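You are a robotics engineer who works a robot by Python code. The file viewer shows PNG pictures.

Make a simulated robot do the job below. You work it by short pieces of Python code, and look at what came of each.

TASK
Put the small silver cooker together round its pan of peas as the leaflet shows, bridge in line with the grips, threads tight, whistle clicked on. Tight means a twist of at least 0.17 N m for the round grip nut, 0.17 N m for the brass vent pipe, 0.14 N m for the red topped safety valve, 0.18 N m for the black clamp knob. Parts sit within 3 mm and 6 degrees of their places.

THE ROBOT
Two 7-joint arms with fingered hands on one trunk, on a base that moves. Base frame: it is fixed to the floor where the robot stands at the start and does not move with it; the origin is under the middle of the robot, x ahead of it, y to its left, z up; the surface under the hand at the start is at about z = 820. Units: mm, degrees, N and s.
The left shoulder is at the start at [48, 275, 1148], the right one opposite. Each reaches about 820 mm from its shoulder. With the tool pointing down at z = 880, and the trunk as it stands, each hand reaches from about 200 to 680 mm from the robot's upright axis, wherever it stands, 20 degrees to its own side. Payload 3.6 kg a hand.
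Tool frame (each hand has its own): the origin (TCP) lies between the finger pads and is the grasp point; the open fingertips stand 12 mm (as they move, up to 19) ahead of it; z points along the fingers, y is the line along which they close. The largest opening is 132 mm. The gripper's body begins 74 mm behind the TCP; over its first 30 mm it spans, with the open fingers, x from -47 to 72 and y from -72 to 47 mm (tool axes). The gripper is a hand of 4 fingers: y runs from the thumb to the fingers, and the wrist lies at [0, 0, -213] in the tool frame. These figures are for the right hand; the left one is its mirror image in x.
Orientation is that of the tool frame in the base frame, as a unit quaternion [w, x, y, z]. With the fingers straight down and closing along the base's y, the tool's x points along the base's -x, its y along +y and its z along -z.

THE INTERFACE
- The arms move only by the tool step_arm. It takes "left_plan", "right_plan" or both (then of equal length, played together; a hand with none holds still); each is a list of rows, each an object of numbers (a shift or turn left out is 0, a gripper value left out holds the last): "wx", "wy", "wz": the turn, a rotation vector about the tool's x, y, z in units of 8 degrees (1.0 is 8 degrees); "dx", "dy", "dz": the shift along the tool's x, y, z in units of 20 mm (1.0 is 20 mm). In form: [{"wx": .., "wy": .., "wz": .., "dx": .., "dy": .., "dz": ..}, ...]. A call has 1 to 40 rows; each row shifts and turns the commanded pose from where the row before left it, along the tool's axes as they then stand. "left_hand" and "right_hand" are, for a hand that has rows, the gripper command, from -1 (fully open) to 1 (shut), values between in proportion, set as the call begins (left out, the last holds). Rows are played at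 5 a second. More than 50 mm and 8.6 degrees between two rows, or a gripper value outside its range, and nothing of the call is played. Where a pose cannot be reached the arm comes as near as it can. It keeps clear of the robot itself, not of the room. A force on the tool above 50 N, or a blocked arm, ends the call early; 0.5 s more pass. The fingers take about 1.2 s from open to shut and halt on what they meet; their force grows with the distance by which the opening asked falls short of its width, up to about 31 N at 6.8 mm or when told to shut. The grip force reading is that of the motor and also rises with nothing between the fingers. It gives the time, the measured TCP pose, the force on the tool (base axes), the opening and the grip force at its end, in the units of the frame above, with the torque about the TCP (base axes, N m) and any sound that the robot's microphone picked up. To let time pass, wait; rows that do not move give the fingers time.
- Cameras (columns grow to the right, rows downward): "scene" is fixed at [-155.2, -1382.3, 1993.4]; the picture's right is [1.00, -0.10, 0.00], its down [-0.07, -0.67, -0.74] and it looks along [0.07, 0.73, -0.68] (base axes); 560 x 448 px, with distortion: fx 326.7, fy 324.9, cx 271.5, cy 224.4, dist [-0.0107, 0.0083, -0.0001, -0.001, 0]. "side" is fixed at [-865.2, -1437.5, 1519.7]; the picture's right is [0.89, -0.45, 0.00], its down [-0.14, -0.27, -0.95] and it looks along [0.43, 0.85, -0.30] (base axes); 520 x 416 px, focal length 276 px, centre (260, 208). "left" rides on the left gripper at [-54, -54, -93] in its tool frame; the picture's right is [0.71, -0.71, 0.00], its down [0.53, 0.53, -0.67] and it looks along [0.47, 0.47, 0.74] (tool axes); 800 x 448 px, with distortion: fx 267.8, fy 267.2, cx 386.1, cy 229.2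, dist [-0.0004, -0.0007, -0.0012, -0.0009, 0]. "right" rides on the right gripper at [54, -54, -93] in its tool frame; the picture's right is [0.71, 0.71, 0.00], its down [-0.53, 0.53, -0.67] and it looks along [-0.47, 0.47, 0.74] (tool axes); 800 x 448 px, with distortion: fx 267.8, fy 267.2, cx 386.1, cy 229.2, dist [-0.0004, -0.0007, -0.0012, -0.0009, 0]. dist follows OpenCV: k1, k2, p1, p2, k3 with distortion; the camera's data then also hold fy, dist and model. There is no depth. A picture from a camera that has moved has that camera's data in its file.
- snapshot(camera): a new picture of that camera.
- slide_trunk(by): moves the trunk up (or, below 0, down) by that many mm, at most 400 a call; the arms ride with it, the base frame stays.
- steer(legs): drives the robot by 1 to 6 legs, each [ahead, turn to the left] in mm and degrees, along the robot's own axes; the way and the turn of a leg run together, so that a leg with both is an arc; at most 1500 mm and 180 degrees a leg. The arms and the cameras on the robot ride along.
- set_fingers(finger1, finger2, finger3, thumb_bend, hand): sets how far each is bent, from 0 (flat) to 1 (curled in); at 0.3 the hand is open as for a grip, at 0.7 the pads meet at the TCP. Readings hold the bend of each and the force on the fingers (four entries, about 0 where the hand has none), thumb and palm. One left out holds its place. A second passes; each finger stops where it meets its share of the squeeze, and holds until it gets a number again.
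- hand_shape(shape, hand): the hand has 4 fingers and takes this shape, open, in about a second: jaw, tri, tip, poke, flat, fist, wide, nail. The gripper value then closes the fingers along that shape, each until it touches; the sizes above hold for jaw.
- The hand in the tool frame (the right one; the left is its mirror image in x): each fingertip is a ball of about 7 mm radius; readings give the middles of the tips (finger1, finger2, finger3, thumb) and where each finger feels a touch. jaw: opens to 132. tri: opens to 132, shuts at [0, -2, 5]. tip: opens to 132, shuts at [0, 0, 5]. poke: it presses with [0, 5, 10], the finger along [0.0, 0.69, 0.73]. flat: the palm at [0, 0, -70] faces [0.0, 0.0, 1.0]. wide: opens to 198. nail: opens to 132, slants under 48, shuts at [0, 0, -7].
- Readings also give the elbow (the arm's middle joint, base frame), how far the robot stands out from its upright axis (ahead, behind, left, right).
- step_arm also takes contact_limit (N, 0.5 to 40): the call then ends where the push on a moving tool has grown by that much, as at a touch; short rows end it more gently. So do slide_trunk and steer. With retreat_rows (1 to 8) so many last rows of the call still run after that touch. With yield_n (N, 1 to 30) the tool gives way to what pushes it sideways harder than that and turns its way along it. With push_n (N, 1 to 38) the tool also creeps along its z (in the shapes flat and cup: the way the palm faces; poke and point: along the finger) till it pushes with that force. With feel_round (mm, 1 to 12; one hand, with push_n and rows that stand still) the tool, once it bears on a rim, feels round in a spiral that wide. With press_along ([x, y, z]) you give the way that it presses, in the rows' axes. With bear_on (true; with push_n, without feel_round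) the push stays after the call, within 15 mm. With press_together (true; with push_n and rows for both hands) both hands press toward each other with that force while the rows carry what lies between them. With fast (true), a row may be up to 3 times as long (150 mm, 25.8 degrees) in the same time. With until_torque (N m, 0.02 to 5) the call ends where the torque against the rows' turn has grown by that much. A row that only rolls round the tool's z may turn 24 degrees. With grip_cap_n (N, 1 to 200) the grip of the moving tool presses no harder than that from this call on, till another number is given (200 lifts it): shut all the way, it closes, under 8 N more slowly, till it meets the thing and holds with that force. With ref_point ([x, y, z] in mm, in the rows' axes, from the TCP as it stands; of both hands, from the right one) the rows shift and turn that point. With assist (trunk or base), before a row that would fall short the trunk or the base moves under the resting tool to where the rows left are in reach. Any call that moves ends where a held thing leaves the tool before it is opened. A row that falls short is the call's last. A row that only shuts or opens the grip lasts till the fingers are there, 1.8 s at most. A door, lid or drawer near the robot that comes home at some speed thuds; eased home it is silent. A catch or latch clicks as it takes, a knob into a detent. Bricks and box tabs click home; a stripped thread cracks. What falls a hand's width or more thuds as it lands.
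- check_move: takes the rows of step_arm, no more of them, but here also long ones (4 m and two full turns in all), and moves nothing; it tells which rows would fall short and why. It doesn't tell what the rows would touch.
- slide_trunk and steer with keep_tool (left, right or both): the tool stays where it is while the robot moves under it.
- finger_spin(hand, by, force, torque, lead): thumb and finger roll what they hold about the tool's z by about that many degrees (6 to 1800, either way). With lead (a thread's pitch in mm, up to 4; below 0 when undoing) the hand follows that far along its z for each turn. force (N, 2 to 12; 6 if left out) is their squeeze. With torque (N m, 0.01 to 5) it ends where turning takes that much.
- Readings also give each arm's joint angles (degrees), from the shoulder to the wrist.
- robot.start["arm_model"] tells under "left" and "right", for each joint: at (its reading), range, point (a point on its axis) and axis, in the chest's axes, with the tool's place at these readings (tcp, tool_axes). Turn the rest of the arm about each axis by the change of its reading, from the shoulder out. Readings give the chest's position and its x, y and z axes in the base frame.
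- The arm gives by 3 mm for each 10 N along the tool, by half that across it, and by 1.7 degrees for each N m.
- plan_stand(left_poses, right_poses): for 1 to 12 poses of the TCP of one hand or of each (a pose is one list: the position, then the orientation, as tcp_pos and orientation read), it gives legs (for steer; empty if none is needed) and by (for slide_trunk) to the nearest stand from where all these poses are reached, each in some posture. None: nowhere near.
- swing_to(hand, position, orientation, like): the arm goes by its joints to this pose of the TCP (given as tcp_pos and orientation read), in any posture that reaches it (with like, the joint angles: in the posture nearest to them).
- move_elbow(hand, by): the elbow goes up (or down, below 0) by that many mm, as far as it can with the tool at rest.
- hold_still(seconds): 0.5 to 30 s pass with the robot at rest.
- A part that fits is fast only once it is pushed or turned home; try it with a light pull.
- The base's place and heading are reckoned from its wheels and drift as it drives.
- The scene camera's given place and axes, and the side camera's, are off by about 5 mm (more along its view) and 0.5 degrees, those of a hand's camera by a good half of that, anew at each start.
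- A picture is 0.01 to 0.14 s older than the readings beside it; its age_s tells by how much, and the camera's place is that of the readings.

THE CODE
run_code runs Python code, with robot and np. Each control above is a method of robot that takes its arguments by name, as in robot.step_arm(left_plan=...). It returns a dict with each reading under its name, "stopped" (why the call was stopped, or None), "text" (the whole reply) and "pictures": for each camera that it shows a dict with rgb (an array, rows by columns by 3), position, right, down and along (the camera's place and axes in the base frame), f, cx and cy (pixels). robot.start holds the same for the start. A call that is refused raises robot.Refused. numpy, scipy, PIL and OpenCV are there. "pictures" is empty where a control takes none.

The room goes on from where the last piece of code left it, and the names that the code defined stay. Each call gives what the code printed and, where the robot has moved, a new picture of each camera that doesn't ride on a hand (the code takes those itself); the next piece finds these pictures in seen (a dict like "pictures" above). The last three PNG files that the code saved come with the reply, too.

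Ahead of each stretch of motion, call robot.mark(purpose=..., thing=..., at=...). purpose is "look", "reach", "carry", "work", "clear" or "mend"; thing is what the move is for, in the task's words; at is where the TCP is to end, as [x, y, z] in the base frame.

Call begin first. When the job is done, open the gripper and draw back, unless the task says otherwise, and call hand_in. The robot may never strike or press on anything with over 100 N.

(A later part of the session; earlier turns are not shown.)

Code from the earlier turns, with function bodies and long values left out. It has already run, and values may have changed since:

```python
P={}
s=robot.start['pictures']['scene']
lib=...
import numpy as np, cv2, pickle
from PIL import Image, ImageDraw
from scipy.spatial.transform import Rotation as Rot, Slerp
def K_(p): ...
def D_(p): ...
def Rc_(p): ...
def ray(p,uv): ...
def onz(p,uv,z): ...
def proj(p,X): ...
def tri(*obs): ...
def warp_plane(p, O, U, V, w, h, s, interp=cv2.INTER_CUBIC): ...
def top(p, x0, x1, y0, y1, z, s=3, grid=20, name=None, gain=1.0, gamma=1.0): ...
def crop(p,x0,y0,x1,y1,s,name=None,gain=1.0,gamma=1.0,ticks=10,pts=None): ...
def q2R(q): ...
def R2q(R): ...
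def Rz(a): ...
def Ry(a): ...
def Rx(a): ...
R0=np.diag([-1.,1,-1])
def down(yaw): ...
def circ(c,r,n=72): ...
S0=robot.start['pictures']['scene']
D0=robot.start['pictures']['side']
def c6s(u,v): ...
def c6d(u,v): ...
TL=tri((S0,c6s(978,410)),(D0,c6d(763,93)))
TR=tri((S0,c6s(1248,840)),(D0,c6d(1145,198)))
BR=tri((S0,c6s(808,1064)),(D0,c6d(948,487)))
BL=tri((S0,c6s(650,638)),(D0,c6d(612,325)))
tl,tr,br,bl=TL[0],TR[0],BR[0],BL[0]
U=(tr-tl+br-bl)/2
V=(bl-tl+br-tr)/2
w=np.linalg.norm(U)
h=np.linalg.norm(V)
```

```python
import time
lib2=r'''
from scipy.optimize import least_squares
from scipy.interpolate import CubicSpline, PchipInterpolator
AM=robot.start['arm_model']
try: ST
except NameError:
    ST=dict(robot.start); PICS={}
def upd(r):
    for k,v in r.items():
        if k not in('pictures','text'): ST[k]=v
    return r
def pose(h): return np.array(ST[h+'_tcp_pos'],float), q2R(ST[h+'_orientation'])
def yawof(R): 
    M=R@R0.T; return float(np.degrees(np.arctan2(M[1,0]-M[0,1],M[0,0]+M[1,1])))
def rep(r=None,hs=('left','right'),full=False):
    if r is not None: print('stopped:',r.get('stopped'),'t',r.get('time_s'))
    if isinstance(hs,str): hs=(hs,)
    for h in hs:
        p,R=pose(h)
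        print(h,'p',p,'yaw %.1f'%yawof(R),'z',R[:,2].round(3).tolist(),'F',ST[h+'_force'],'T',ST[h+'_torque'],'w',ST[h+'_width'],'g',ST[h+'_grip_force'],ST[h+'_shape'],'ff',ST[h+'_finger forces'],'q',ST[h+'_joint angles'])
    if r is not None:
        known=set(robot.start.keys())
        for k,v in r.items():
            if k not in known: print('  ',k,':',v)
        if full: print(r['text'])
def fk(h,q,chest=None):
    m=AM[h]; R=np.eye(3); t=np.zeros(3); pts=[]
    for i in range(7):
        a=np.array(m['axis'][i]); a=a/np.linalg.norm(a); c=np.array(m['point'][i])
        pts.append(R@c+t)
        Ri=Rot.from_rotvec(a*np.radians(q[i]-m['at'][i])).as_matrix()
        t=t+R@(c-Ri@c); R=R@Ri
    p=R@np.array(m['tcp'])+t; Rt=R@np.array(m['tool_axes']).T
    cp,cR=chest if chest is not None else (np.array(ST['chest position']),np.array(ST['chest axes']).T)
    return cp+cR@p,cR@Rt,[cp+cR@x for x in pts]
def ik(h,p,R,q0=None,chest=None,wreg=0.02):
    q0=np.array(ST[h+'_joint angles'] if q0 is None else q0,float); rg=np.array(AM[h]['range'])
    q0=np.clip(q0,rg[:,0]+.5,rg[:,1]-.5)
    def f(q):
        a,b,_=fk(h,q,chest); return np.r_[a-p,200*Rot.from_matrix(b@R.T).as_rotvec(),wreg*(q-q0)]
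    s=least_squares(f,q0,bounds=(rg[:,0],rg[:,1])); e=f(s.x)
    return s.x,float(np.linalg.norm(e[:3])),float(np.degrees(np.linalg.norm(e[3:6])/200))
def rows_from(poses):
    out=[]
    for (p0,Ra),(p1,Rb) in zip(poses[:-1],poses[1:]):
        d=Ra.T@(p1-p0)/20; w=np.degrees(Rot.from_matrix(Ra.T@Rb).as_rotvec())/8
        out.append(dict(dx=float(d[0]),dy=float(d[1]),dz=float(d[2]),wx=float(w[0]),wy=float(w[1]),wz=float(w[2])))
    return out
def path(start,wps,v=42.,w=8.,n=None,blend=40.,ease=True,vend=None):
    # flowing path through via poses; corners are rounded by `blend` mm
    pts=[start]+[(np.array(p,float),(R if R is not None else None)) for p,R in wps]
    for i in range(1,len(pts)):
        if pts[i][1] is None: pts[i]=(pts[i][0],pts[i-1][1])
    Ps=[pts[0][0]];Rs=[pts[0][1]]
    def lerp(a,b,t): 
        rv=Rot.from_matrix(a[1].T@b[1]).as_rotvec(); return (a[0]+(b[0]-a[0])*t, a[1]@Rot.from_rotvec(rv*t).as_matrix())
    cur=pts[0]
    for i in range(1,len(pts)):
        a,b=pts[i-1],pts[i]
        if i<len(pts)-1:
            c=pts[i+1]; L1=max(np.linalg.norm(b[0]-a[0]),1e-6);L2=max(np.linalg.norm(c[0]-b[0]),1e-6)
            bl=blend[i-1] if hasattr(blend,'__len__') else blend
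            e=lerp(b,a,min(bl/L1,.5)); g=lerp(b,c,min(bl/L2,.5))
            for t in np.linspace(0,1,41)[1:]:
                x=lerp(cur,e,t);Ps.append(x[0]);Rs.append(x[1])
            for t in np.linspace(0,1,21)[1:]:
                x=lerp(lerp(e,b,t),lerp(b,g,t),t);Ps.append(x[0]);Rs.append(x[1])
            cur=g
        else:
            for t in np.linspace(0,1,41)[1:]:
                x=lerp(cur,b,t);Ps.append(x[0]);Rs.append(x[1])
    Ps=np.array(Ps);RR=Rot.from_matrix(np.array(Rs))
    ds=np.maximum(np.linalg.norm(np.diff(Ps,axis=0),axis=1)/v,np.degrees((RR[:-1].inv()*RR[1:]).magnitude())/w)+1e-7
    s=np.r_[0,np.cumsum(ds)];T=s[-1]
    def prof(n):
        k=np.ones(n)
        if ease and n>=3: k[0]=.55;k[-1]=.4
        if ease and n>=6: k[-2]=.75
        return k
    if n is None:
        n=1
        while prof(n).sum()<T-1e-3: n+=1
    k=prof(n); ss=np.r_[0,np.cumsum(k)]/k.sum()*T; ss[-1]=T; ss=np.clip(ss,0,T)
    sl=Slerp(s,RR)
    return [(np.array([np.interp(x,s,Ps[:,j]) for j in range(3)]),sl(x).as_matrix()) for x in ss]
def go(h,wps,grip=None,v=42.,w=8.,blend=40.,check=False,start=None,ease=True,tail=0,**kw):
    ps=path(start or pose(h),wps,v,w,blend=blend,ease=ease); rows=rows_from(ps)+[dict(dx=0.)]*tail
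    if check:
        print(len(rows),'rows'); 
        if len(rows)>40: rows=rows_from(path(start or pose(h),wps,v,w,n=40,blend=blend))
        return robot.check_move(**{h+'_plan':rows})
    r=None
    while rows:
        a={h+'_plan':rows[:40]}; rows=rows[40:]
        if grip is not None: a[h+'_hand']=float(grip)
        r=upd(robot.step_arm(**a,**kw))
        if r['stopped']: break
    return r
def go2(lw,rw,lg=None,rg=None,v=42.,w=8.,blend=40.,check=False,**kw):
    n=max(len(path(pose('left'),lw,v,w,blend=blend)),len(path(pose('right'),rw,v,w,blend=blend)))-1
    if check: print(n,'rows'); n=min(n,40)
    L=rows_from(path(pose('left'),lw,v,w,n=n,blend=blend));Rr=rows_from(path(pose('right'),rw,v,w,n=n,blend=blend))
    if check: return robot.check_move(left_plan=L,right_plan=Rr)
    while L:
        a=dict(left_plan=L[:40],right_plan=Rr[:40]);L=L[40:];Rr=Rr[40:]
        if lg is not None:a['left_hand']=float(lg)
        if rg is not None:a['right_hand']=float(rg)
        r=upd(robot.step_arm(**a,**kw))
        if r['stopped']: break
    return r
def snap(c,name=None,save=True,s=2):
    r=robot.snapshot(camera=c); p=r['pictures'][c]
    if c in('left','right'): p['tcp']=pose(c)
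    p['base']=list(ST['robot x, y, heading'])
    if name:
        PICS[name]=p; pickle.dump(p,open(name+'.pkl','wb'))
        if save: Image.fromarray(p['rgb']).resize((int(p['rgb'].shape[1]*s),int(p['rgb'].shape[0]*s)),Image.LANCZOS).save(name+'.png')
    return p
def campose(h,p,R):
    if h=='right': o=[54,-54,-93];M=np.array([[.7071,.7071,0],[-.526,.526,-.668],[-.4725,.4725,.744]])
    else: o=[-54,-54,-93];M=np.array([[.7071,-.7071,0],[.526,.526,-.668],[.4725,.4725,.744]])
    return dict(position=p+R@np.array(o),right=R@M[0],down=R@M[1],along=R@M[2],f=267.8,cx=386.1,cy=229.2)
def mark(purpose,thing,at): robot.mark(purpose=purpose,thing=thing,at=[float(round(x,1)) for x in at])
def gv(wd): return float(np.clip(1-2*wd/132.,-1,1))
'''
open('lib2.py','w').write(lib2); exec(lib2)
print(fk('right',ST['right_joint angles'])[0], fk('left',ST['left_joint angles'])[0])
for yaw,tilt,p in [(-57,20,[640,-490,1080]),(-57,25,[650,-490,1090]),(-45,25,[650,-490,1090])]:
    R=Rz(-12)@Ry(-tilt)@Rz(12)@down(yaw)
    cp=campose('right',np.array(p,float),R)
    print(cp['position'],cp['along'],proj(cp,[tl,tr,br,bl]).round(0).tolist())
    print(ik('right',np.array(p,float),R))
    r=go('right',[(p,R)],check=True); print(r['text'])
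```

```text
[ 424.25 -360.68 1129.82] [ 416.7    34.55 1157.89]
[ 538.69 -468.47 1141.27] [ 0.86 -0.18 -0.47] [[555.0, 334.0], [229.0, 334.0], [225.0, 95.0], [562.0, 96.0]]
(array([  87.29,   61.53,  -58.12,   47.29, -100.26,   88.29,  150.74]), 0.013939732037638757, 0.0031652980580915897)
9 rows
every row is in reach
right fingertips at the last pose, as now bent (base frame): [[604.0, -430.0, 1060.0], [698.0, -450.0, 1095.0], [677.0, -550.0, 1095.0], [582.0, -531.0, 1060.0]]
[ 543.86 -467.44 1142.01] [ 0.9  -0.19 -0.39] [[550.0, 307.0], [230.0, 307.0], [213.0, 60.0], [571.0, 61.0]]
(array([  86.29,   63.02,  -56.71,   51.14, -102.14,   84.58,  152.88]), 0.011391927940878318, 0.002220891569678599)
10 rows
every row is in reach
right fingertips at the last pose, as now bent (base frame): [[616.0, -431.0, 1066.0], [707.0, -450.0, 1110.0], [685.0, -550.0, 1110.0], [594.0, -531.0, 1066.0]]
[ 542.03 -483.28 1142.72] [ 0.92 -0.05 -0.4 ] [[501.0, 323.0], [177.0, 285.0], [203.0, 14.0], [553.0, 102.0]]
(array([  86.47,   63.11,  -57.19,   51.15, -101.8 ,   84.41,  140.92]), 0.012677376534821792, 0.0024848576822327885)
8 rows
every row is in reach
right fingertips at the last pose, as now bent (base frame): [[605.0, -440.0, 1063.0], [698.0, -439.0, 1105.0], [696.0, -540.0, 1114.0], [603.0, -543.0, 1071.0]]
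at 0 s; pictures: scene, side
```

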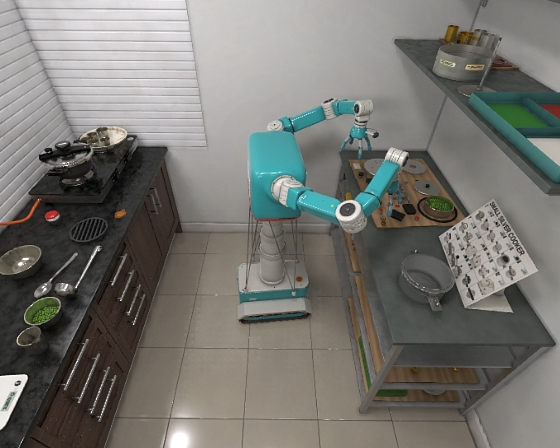

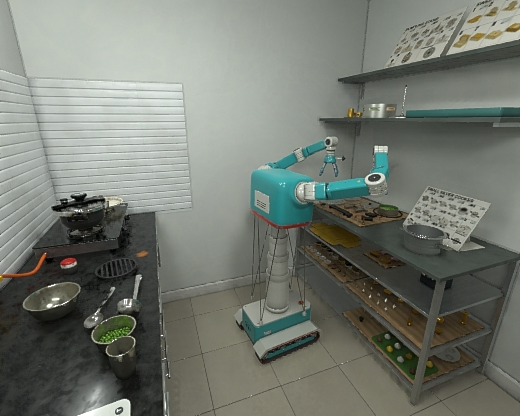

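```python
R=Rz(-12)@Ry(-20)@Rz(12)@down(-57); p=[685,-500,1060]
print(go('right',[(p,R)],check=True)['text'])
mark('look','leaflet',p)
upd(robot.hand_shape(shape='wide',hand='right'))
r=go('right',[(p,R)]); rep(r,full=True)
L1=snap('right','leaf1')
```

```text
9 rows
right hand would fall short: row 9 (row 9: the arm is stretched; short by 14.0 mm and 3.0 degrees; no clear posture reaches the last pose from here; it does with the base 100.0 mm ahead and 0.0 to the left; it does with the tool turned by [-3.0, -15.0, 0.0] degrees about the base axes; with assist the robot looks for a place from which the rows are in reach)
right fingertips at the last pose, as now bent (base frame): [[649.0, -441.0, 1041.0], [743.0, -461.0, 1076.0], [722.0, -560.0, 1076.0], [627.0, -541.0, 1040.0]]
stopped: None t 3.5
left p [ 417.9   34.6 1155.6] yaw 0.0 z [0.0, 0.0, -1.0] F [0.0, 0.9, -0.2] T [-0.02, -0.03, 0.01] w 132.0 g 0.1 jaw ff [0.0, 0.0, 0.0, 0.0, 0.0, 0.0] q [108.0, 31.1, -56.9, 81.6, -72.9, 111.0, -10.5]
right p [ 672.8 -494.7 1064.7] yaw -53.9 z [0.322, -0.062, -0.945] F [-0.8, 0.1, 0.6] T [-0.03, -0.01, 0.01] w 196.7 g 0.1 wide ff [0.0, 0.0, 0.0, 0.1, 0.1, 0.0] q [95.0, 45.6, -62.4, 12.3, -100.2, 83.8, 130.3]
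   right hand out of reach, approached as far as the arm can : row 9 (row 9: the arm is stretched; short by 15.0 mm and 3.0 degrees)
   right joints allow a turn about the tool's z of : [40.0, -300.0]
time_s: 3.5
left_tcp_pos: [417.9, 34.6, 1155.6]
left_orientation: [0.0, 0.0, 1.0, 0.0]
left_force: [0.0, 0.9, -0.2]
left_torque: [-0.02, -0.03, 0.01]
left_width: 132.0
left_grip_force: 0.1
left_shape: jaw
left_bend: [0.3, 0.3, 0.3, 0.3]
left_finger forces: [0.0, 0.0, 0.0, 0.0, 0.0, 0.0]
left_fingertips: [[-73.5, -0.4, 5.2], [0.1, 73.2, 4.7], [73.4, -0.9, 4.5], [0.6, -73.3, 5.2]]
left_joint angles: [108.0, 31.1, -56.9, 81.6, -72.9, 111.0, -10.5]
left_elbow: [343.4, 289.3, 1257.3]
right_tcp_pos: [672.8, -494.7, 1064.7]
right_orientation: [0.16, 0.447, 0.879, 0.046]
right_force: [-0.8, 0.1, 0.6]
right_torque: [-0.03, -0.01, 0.01]
right_width: 196.7
right_grip_force: 0.1
right_shape: wide
right_bend: [0.0, 0.0, 0.0, 0.02]
right_finger forces: [0.0, 0.0, 0.0, 0.1, 0.1, 0.0]
right_fingertips: [[101.5, 0.0, -15.4], [0.0, 101.0, -14.7], [-102.5, -0.3, -14.5], [-0.6, -104.6, -17.2]]
right_joint angles: [95.0, 45.6, -62.4, 12.3, -100.2, 83.8, 130.3]
right_elbow: [335.4, -384.3, 1208.0]
right hand out of reach, approached as far as the arm can: row 9 (row 9: the arm is stretched; short by 15.0 mm and 3.0 degrees)
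right joints allow a turn about the tool's z of: [40.0, -300.0]
trunk travel left (down, up): [-400.0, 276.0]
robot x, y, heading: [-1.2, -3.0, -0.0]
stands out: [757.0, 255.0, 359.0, 586.0]
chest position: [9.6, 0.6, 1124.3]
chest axes: [[0.9993, 0.0, -0.0387], [0.0, 1.0, -0.0002], [0.0387, 0.0002, 0.9993]]
at 4 s; pictures: scene, side, leaf1.png
```

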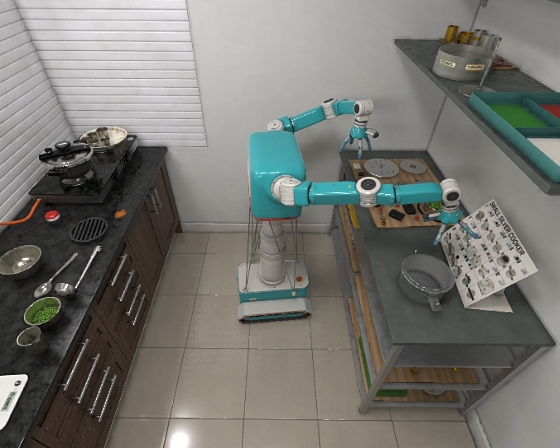

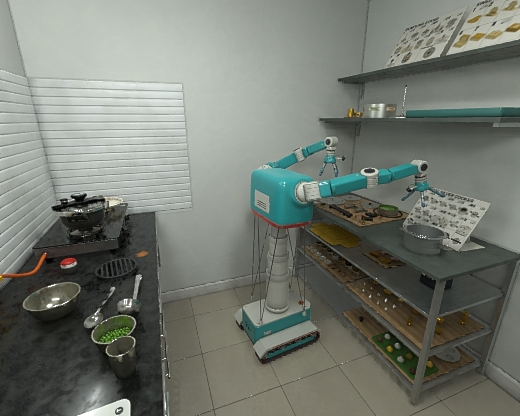

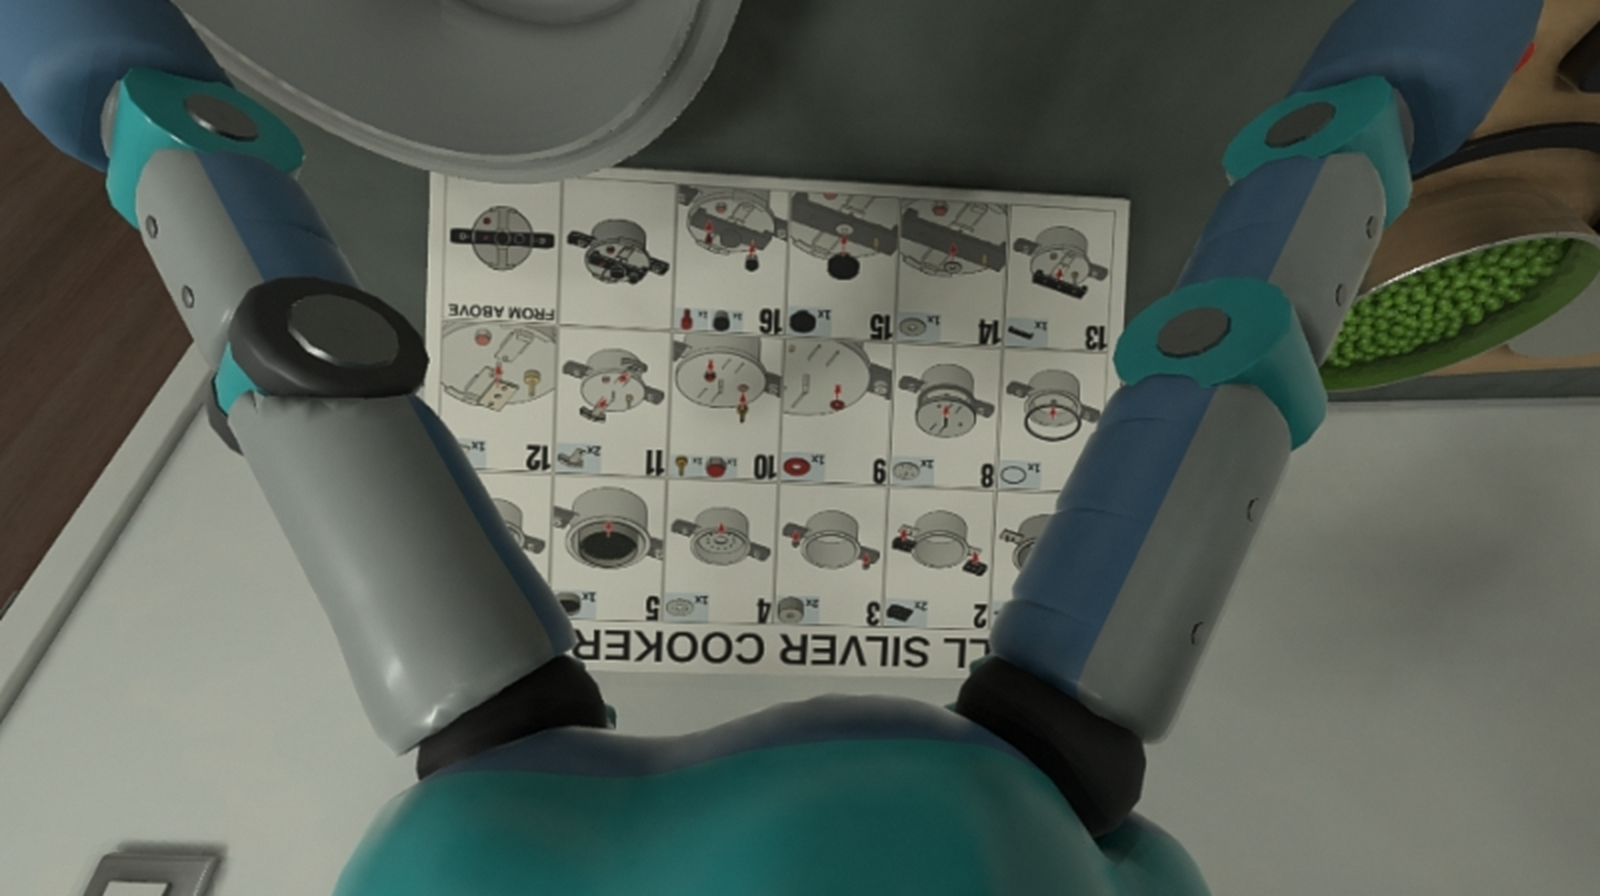

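```python
def snapn(c,name,n=6,save=True,s=2):
    ps=[robot.snapshot(camera=c)['pictures'][c] for _ in range(n)]
    p=ps[-1]; p['f32']=np.mean([q['rgb'].astype(np.float32) for q in ps],0); p['rgb']=np.clip(p['f32']+.5,0,255).astype(np.uint8)
    if c in('left','right'): p['tcp']=pose(c)
    p['base']=list(ST['robot x, y, heading']); PICS[name]=p; pickle.dump(p,open(name+'.pkl','wb'))
    if save: Image.fromarray(p['rgb']).resize((int(p['rgb'].shape[1]*s),int(p['rgb'].shape[0]*s)),Image.LANCZOS).save(name+'.png')
    return p
L1=snapn('right','leaf1',8,save=False)
def sharp(im,sig=1.0,a=1.0):
    f=im.astype(np.float32); return np.clip(f+a*(f-cv2.GaussianBlur(f,(0,0),sig)),0,255).astype(np.uint8)
im=sharp(L1['rgb'],0.9,1.0)
im=np.clip(im*1.4,0,255).astype(np.uint8)
I=Image.fromarray(im)
I.crop((385,160,570,320)).rotate(180).resize((1480,1280),Image.LANCZOS).save('a.png')
I.crop((212,160,397,320)).rotate(180).resize((1480,1280),Image.LANCZOS).save('b.png')
I.crop((212,84,570,180)).rotate(180).resize((1969,528),Image.LANCZOS).save('c.png')
print(robot.snapshot(camera='right')['time_s'] if 'time_s' in robot.snapshot(camera='right') else None)
```

```text
None
at 4 s; pictures: a.png, b.png, c.png
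```

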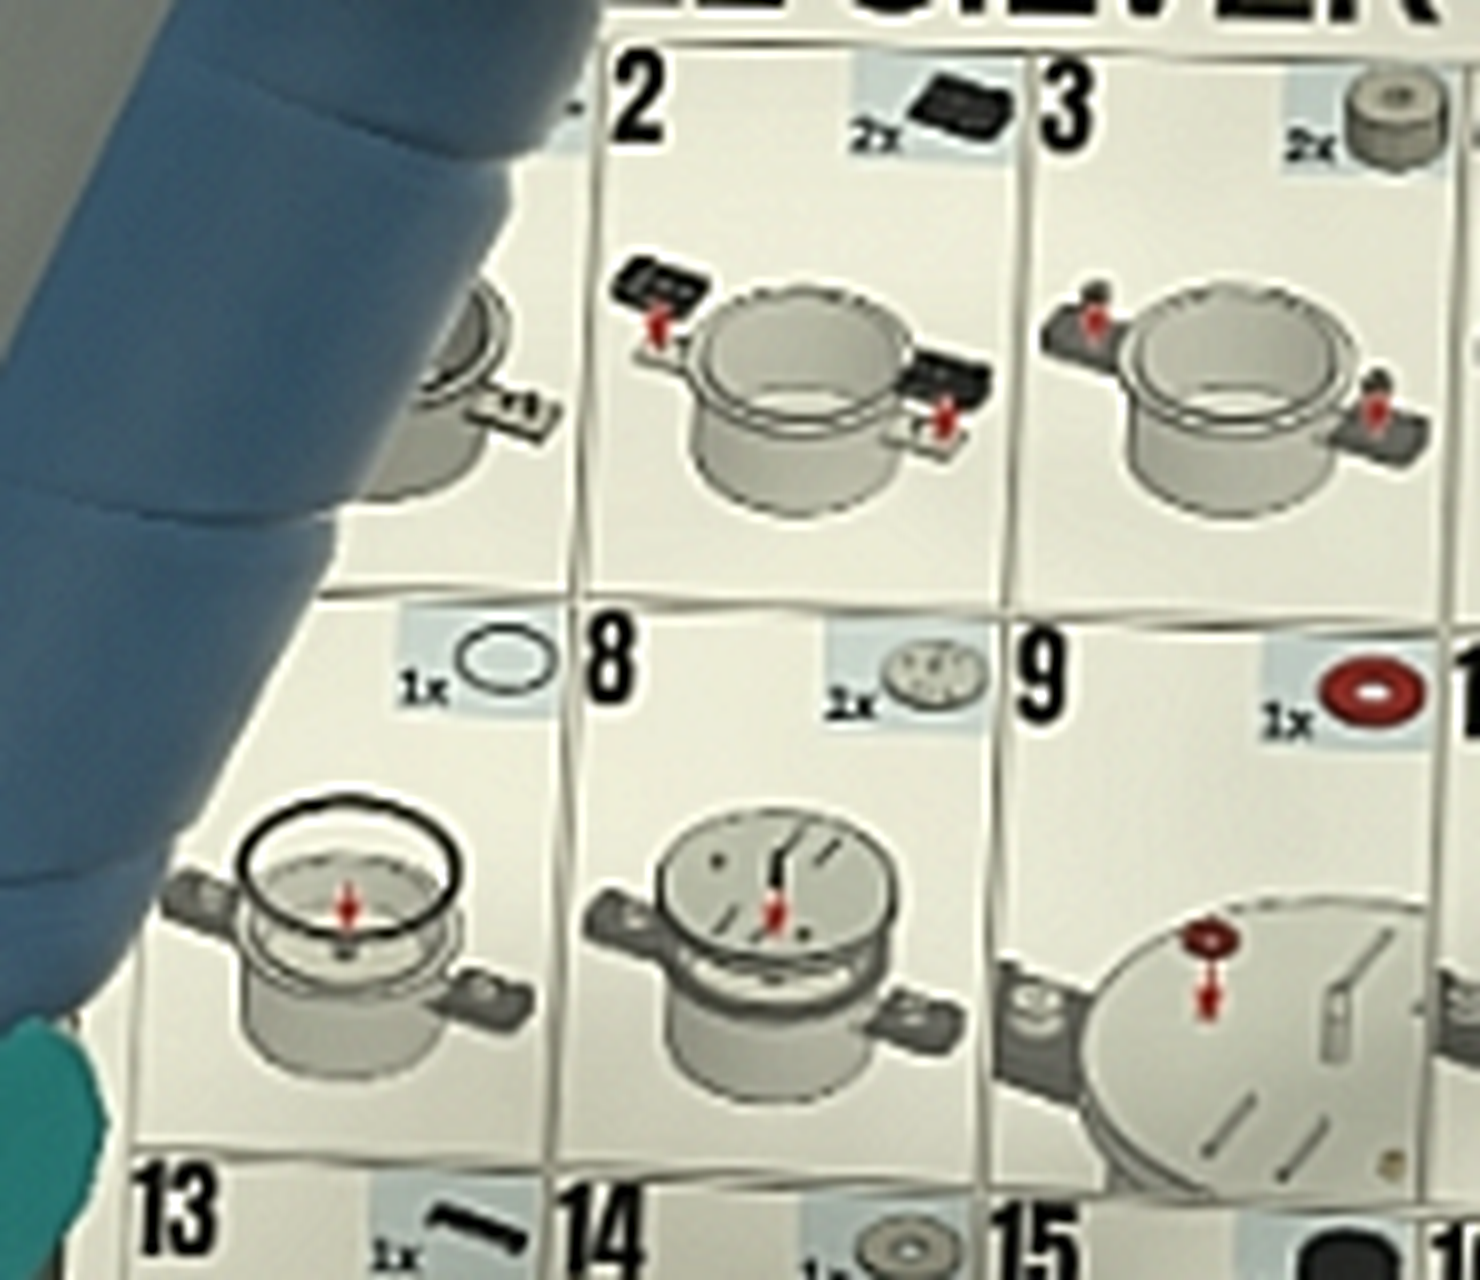

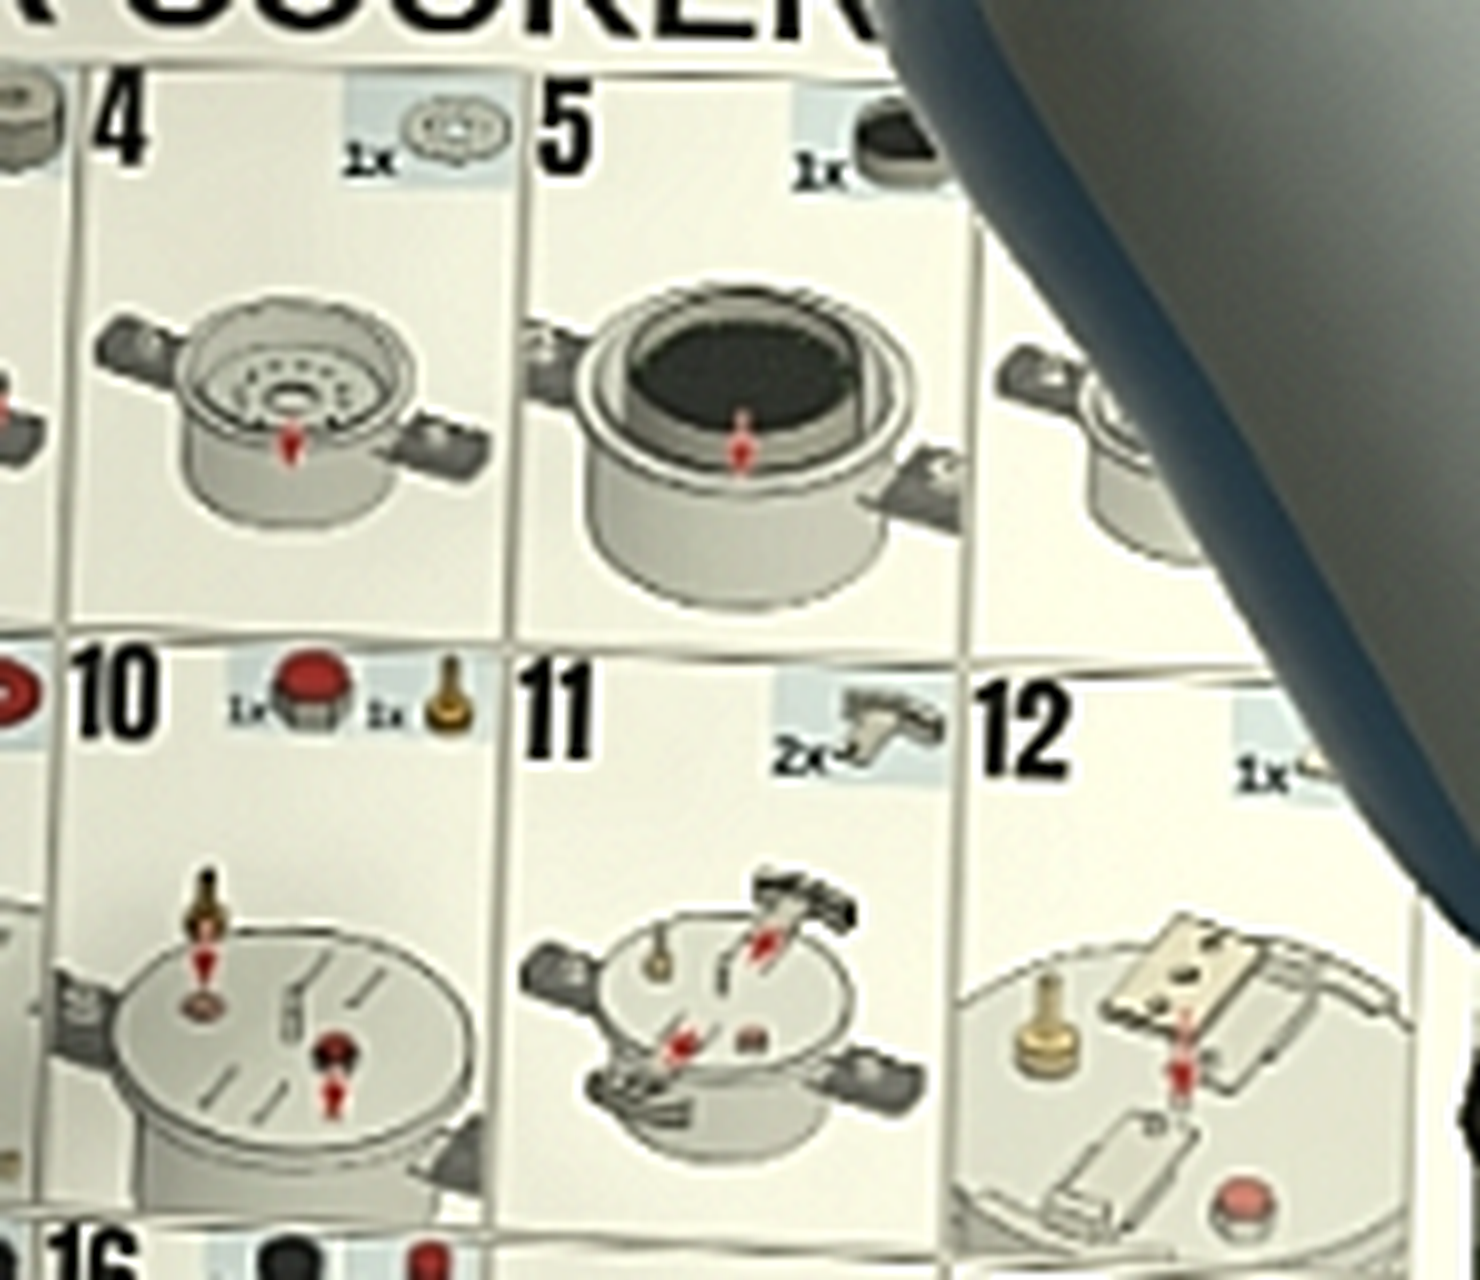

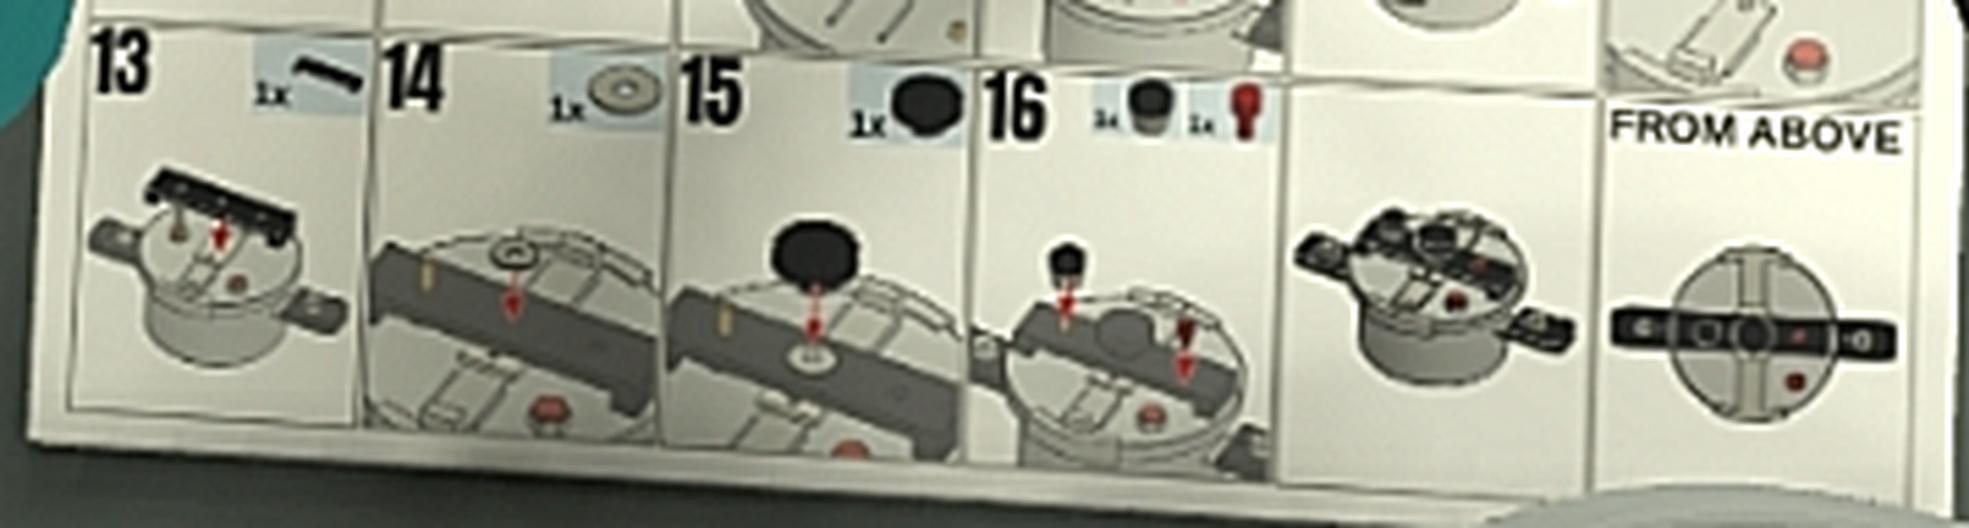

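```python
im=sharp(L1['rgb'],0.9,0.7); I=Image.fromarray((np.clip(im/255*1.3,0,1)**0.7*255).astype(np.uint8))
I.crop((212,88,392,170)).rotate(180).resize((1980,902),Image.LANCZOS).save('b.png')
I.crop((388,92,568,178)).rotate(180).resize((1980,946),Image.LANCZOS).save('a.png')
S1=snapn('scene','scene1',8,save=False); D1=snapn('side','side1',8,save=False)
top(S1,400,1120,-300,560,838,s=1.8,grid=50,name='t1.png',gain=1.3)
```

```text
at 4 s; pictures: b.png, a.png, t1.png
```

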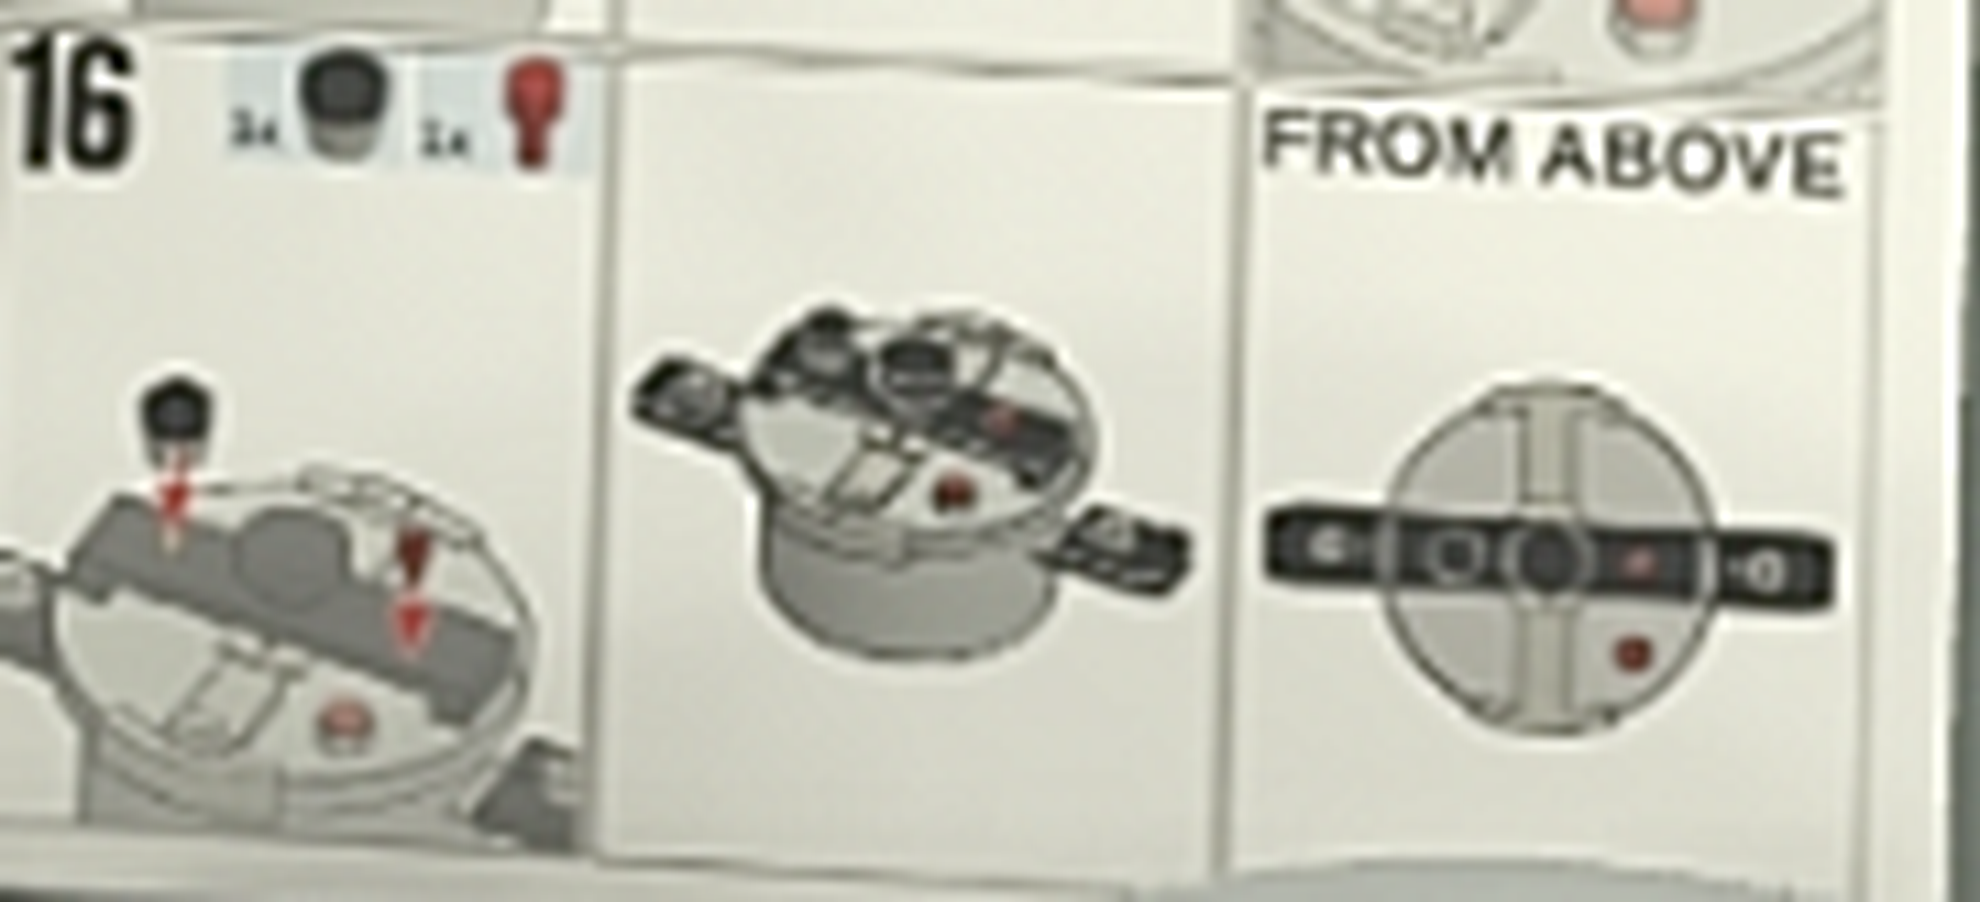

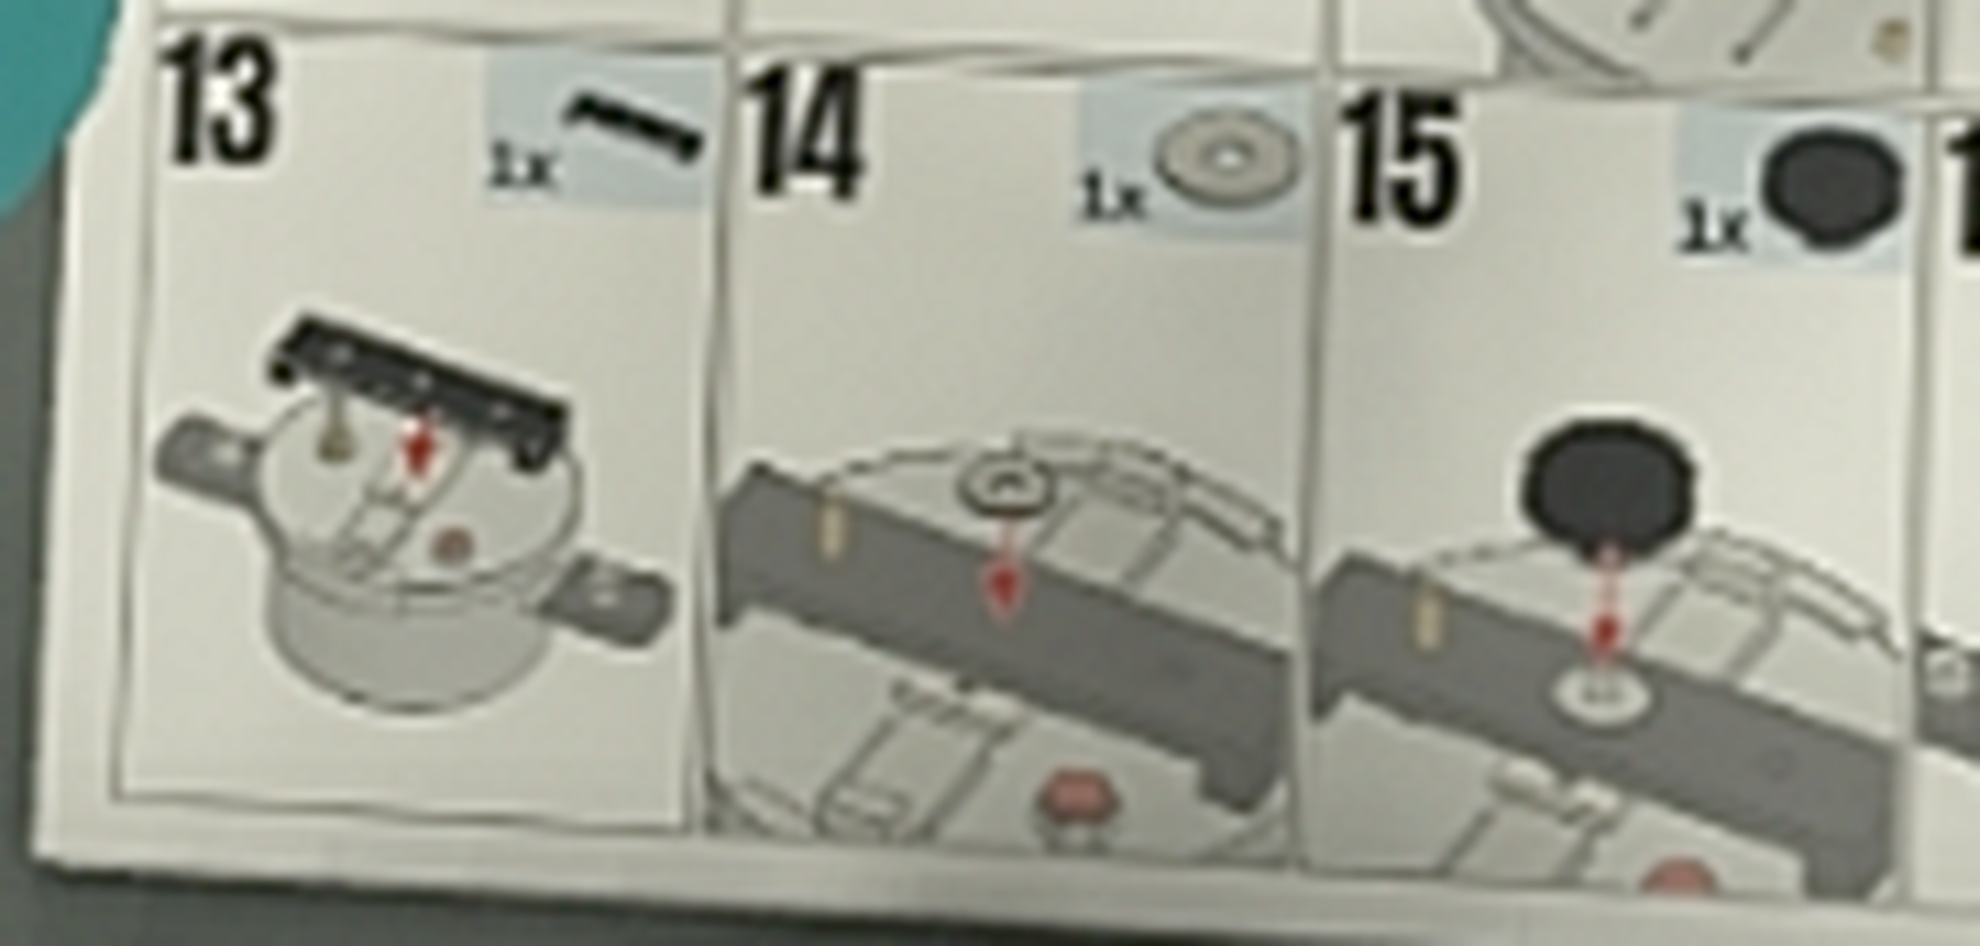

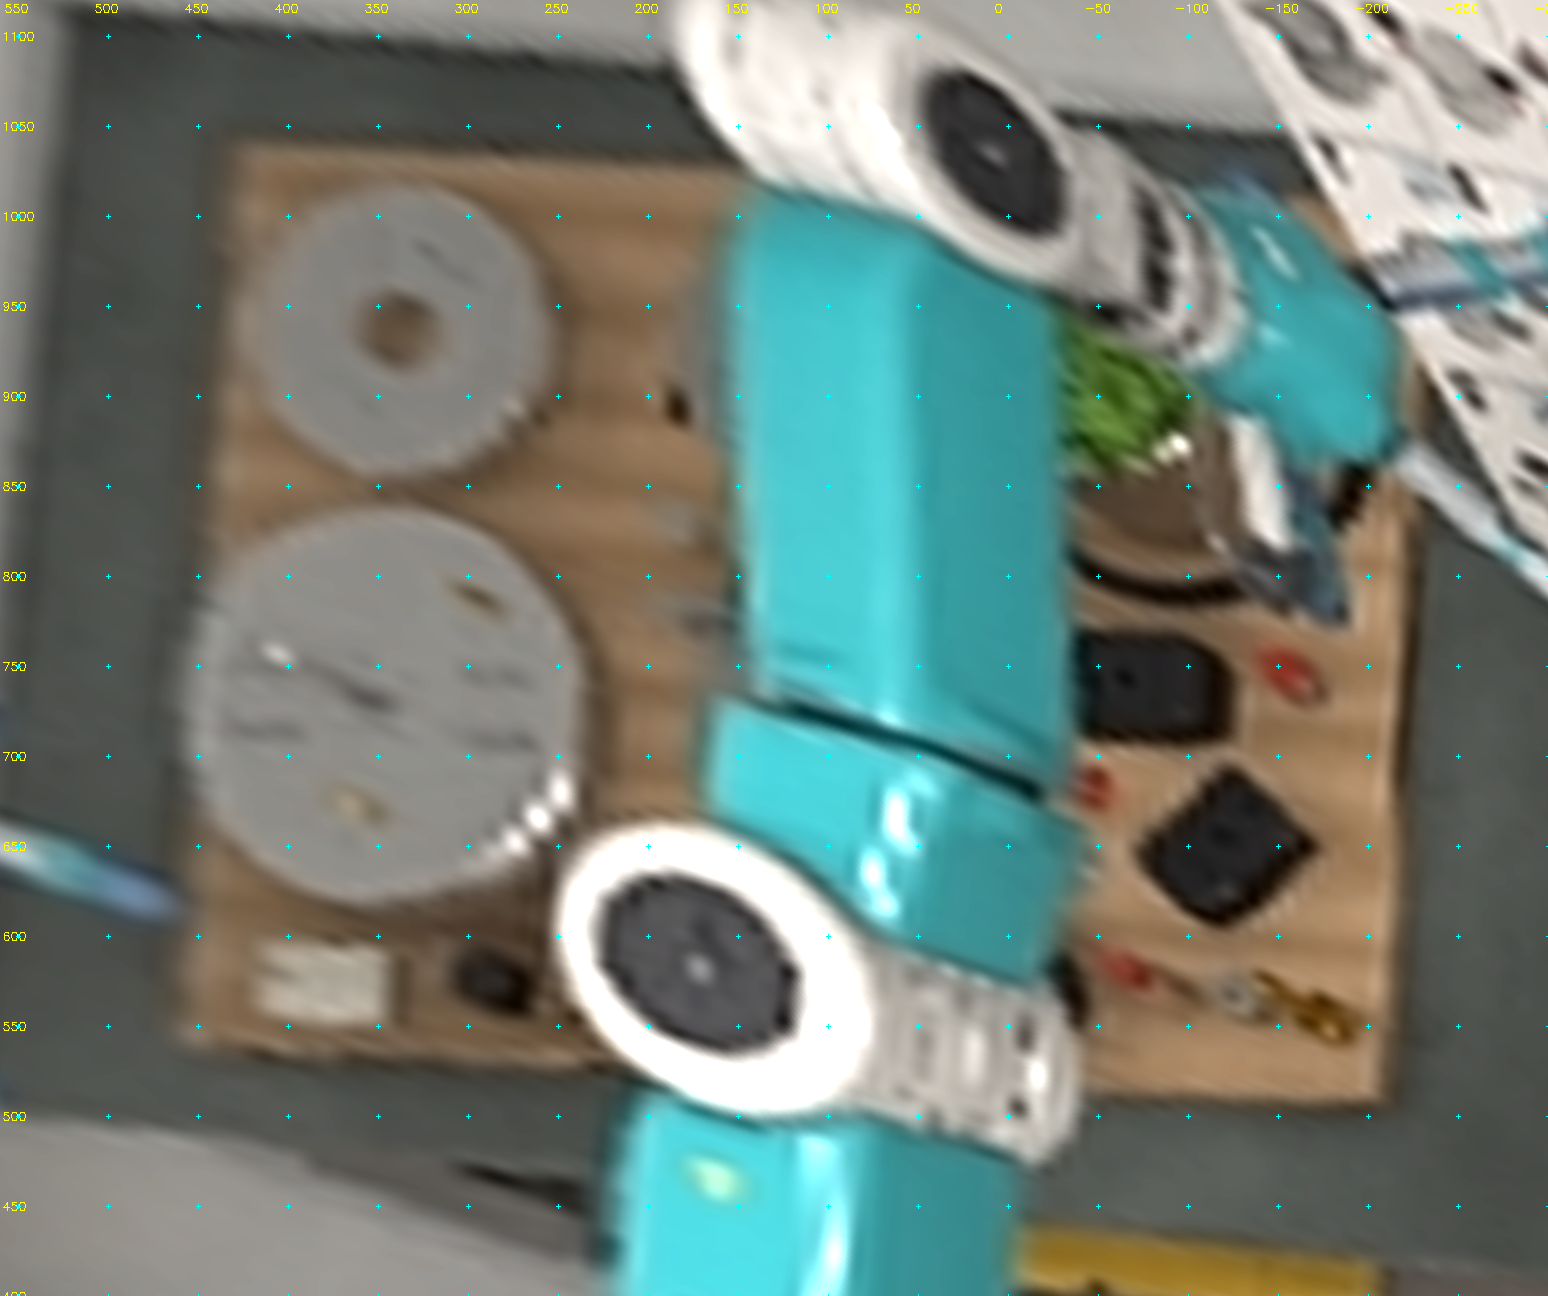

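```python
crop(S1,220,230,420,430,6,'a.png',gain=1.3)
crop(D1,220,250,440,416,6,'b.png',gain=1.5)
top(S1,-500,700,-1000,700,0,s=0.9,grid=100,name='t1.png',gain=1.3)
for nm,pp in [('far',[750,275,880]),('farther',[850,275,880]),('trivet',[935,340,860])]:
    r=robot.plan_stand(left_poses=[pp+R2q(down(0))]); print(nm,r['text'])
```

```text
far legs: [[150.0, 0.0], [0.0, -15.0]]
by: 0.0
farther legs: [[150.0, 0.0], [0.0, -60.0]]
by: 0.0
trivet legs: [[0.0, 45.0], [318.2, 0.0], [0.0, -135.0]]
by: 0.0
at 4 s; pictures: scene, side, a.png, b.png, t1.png
```

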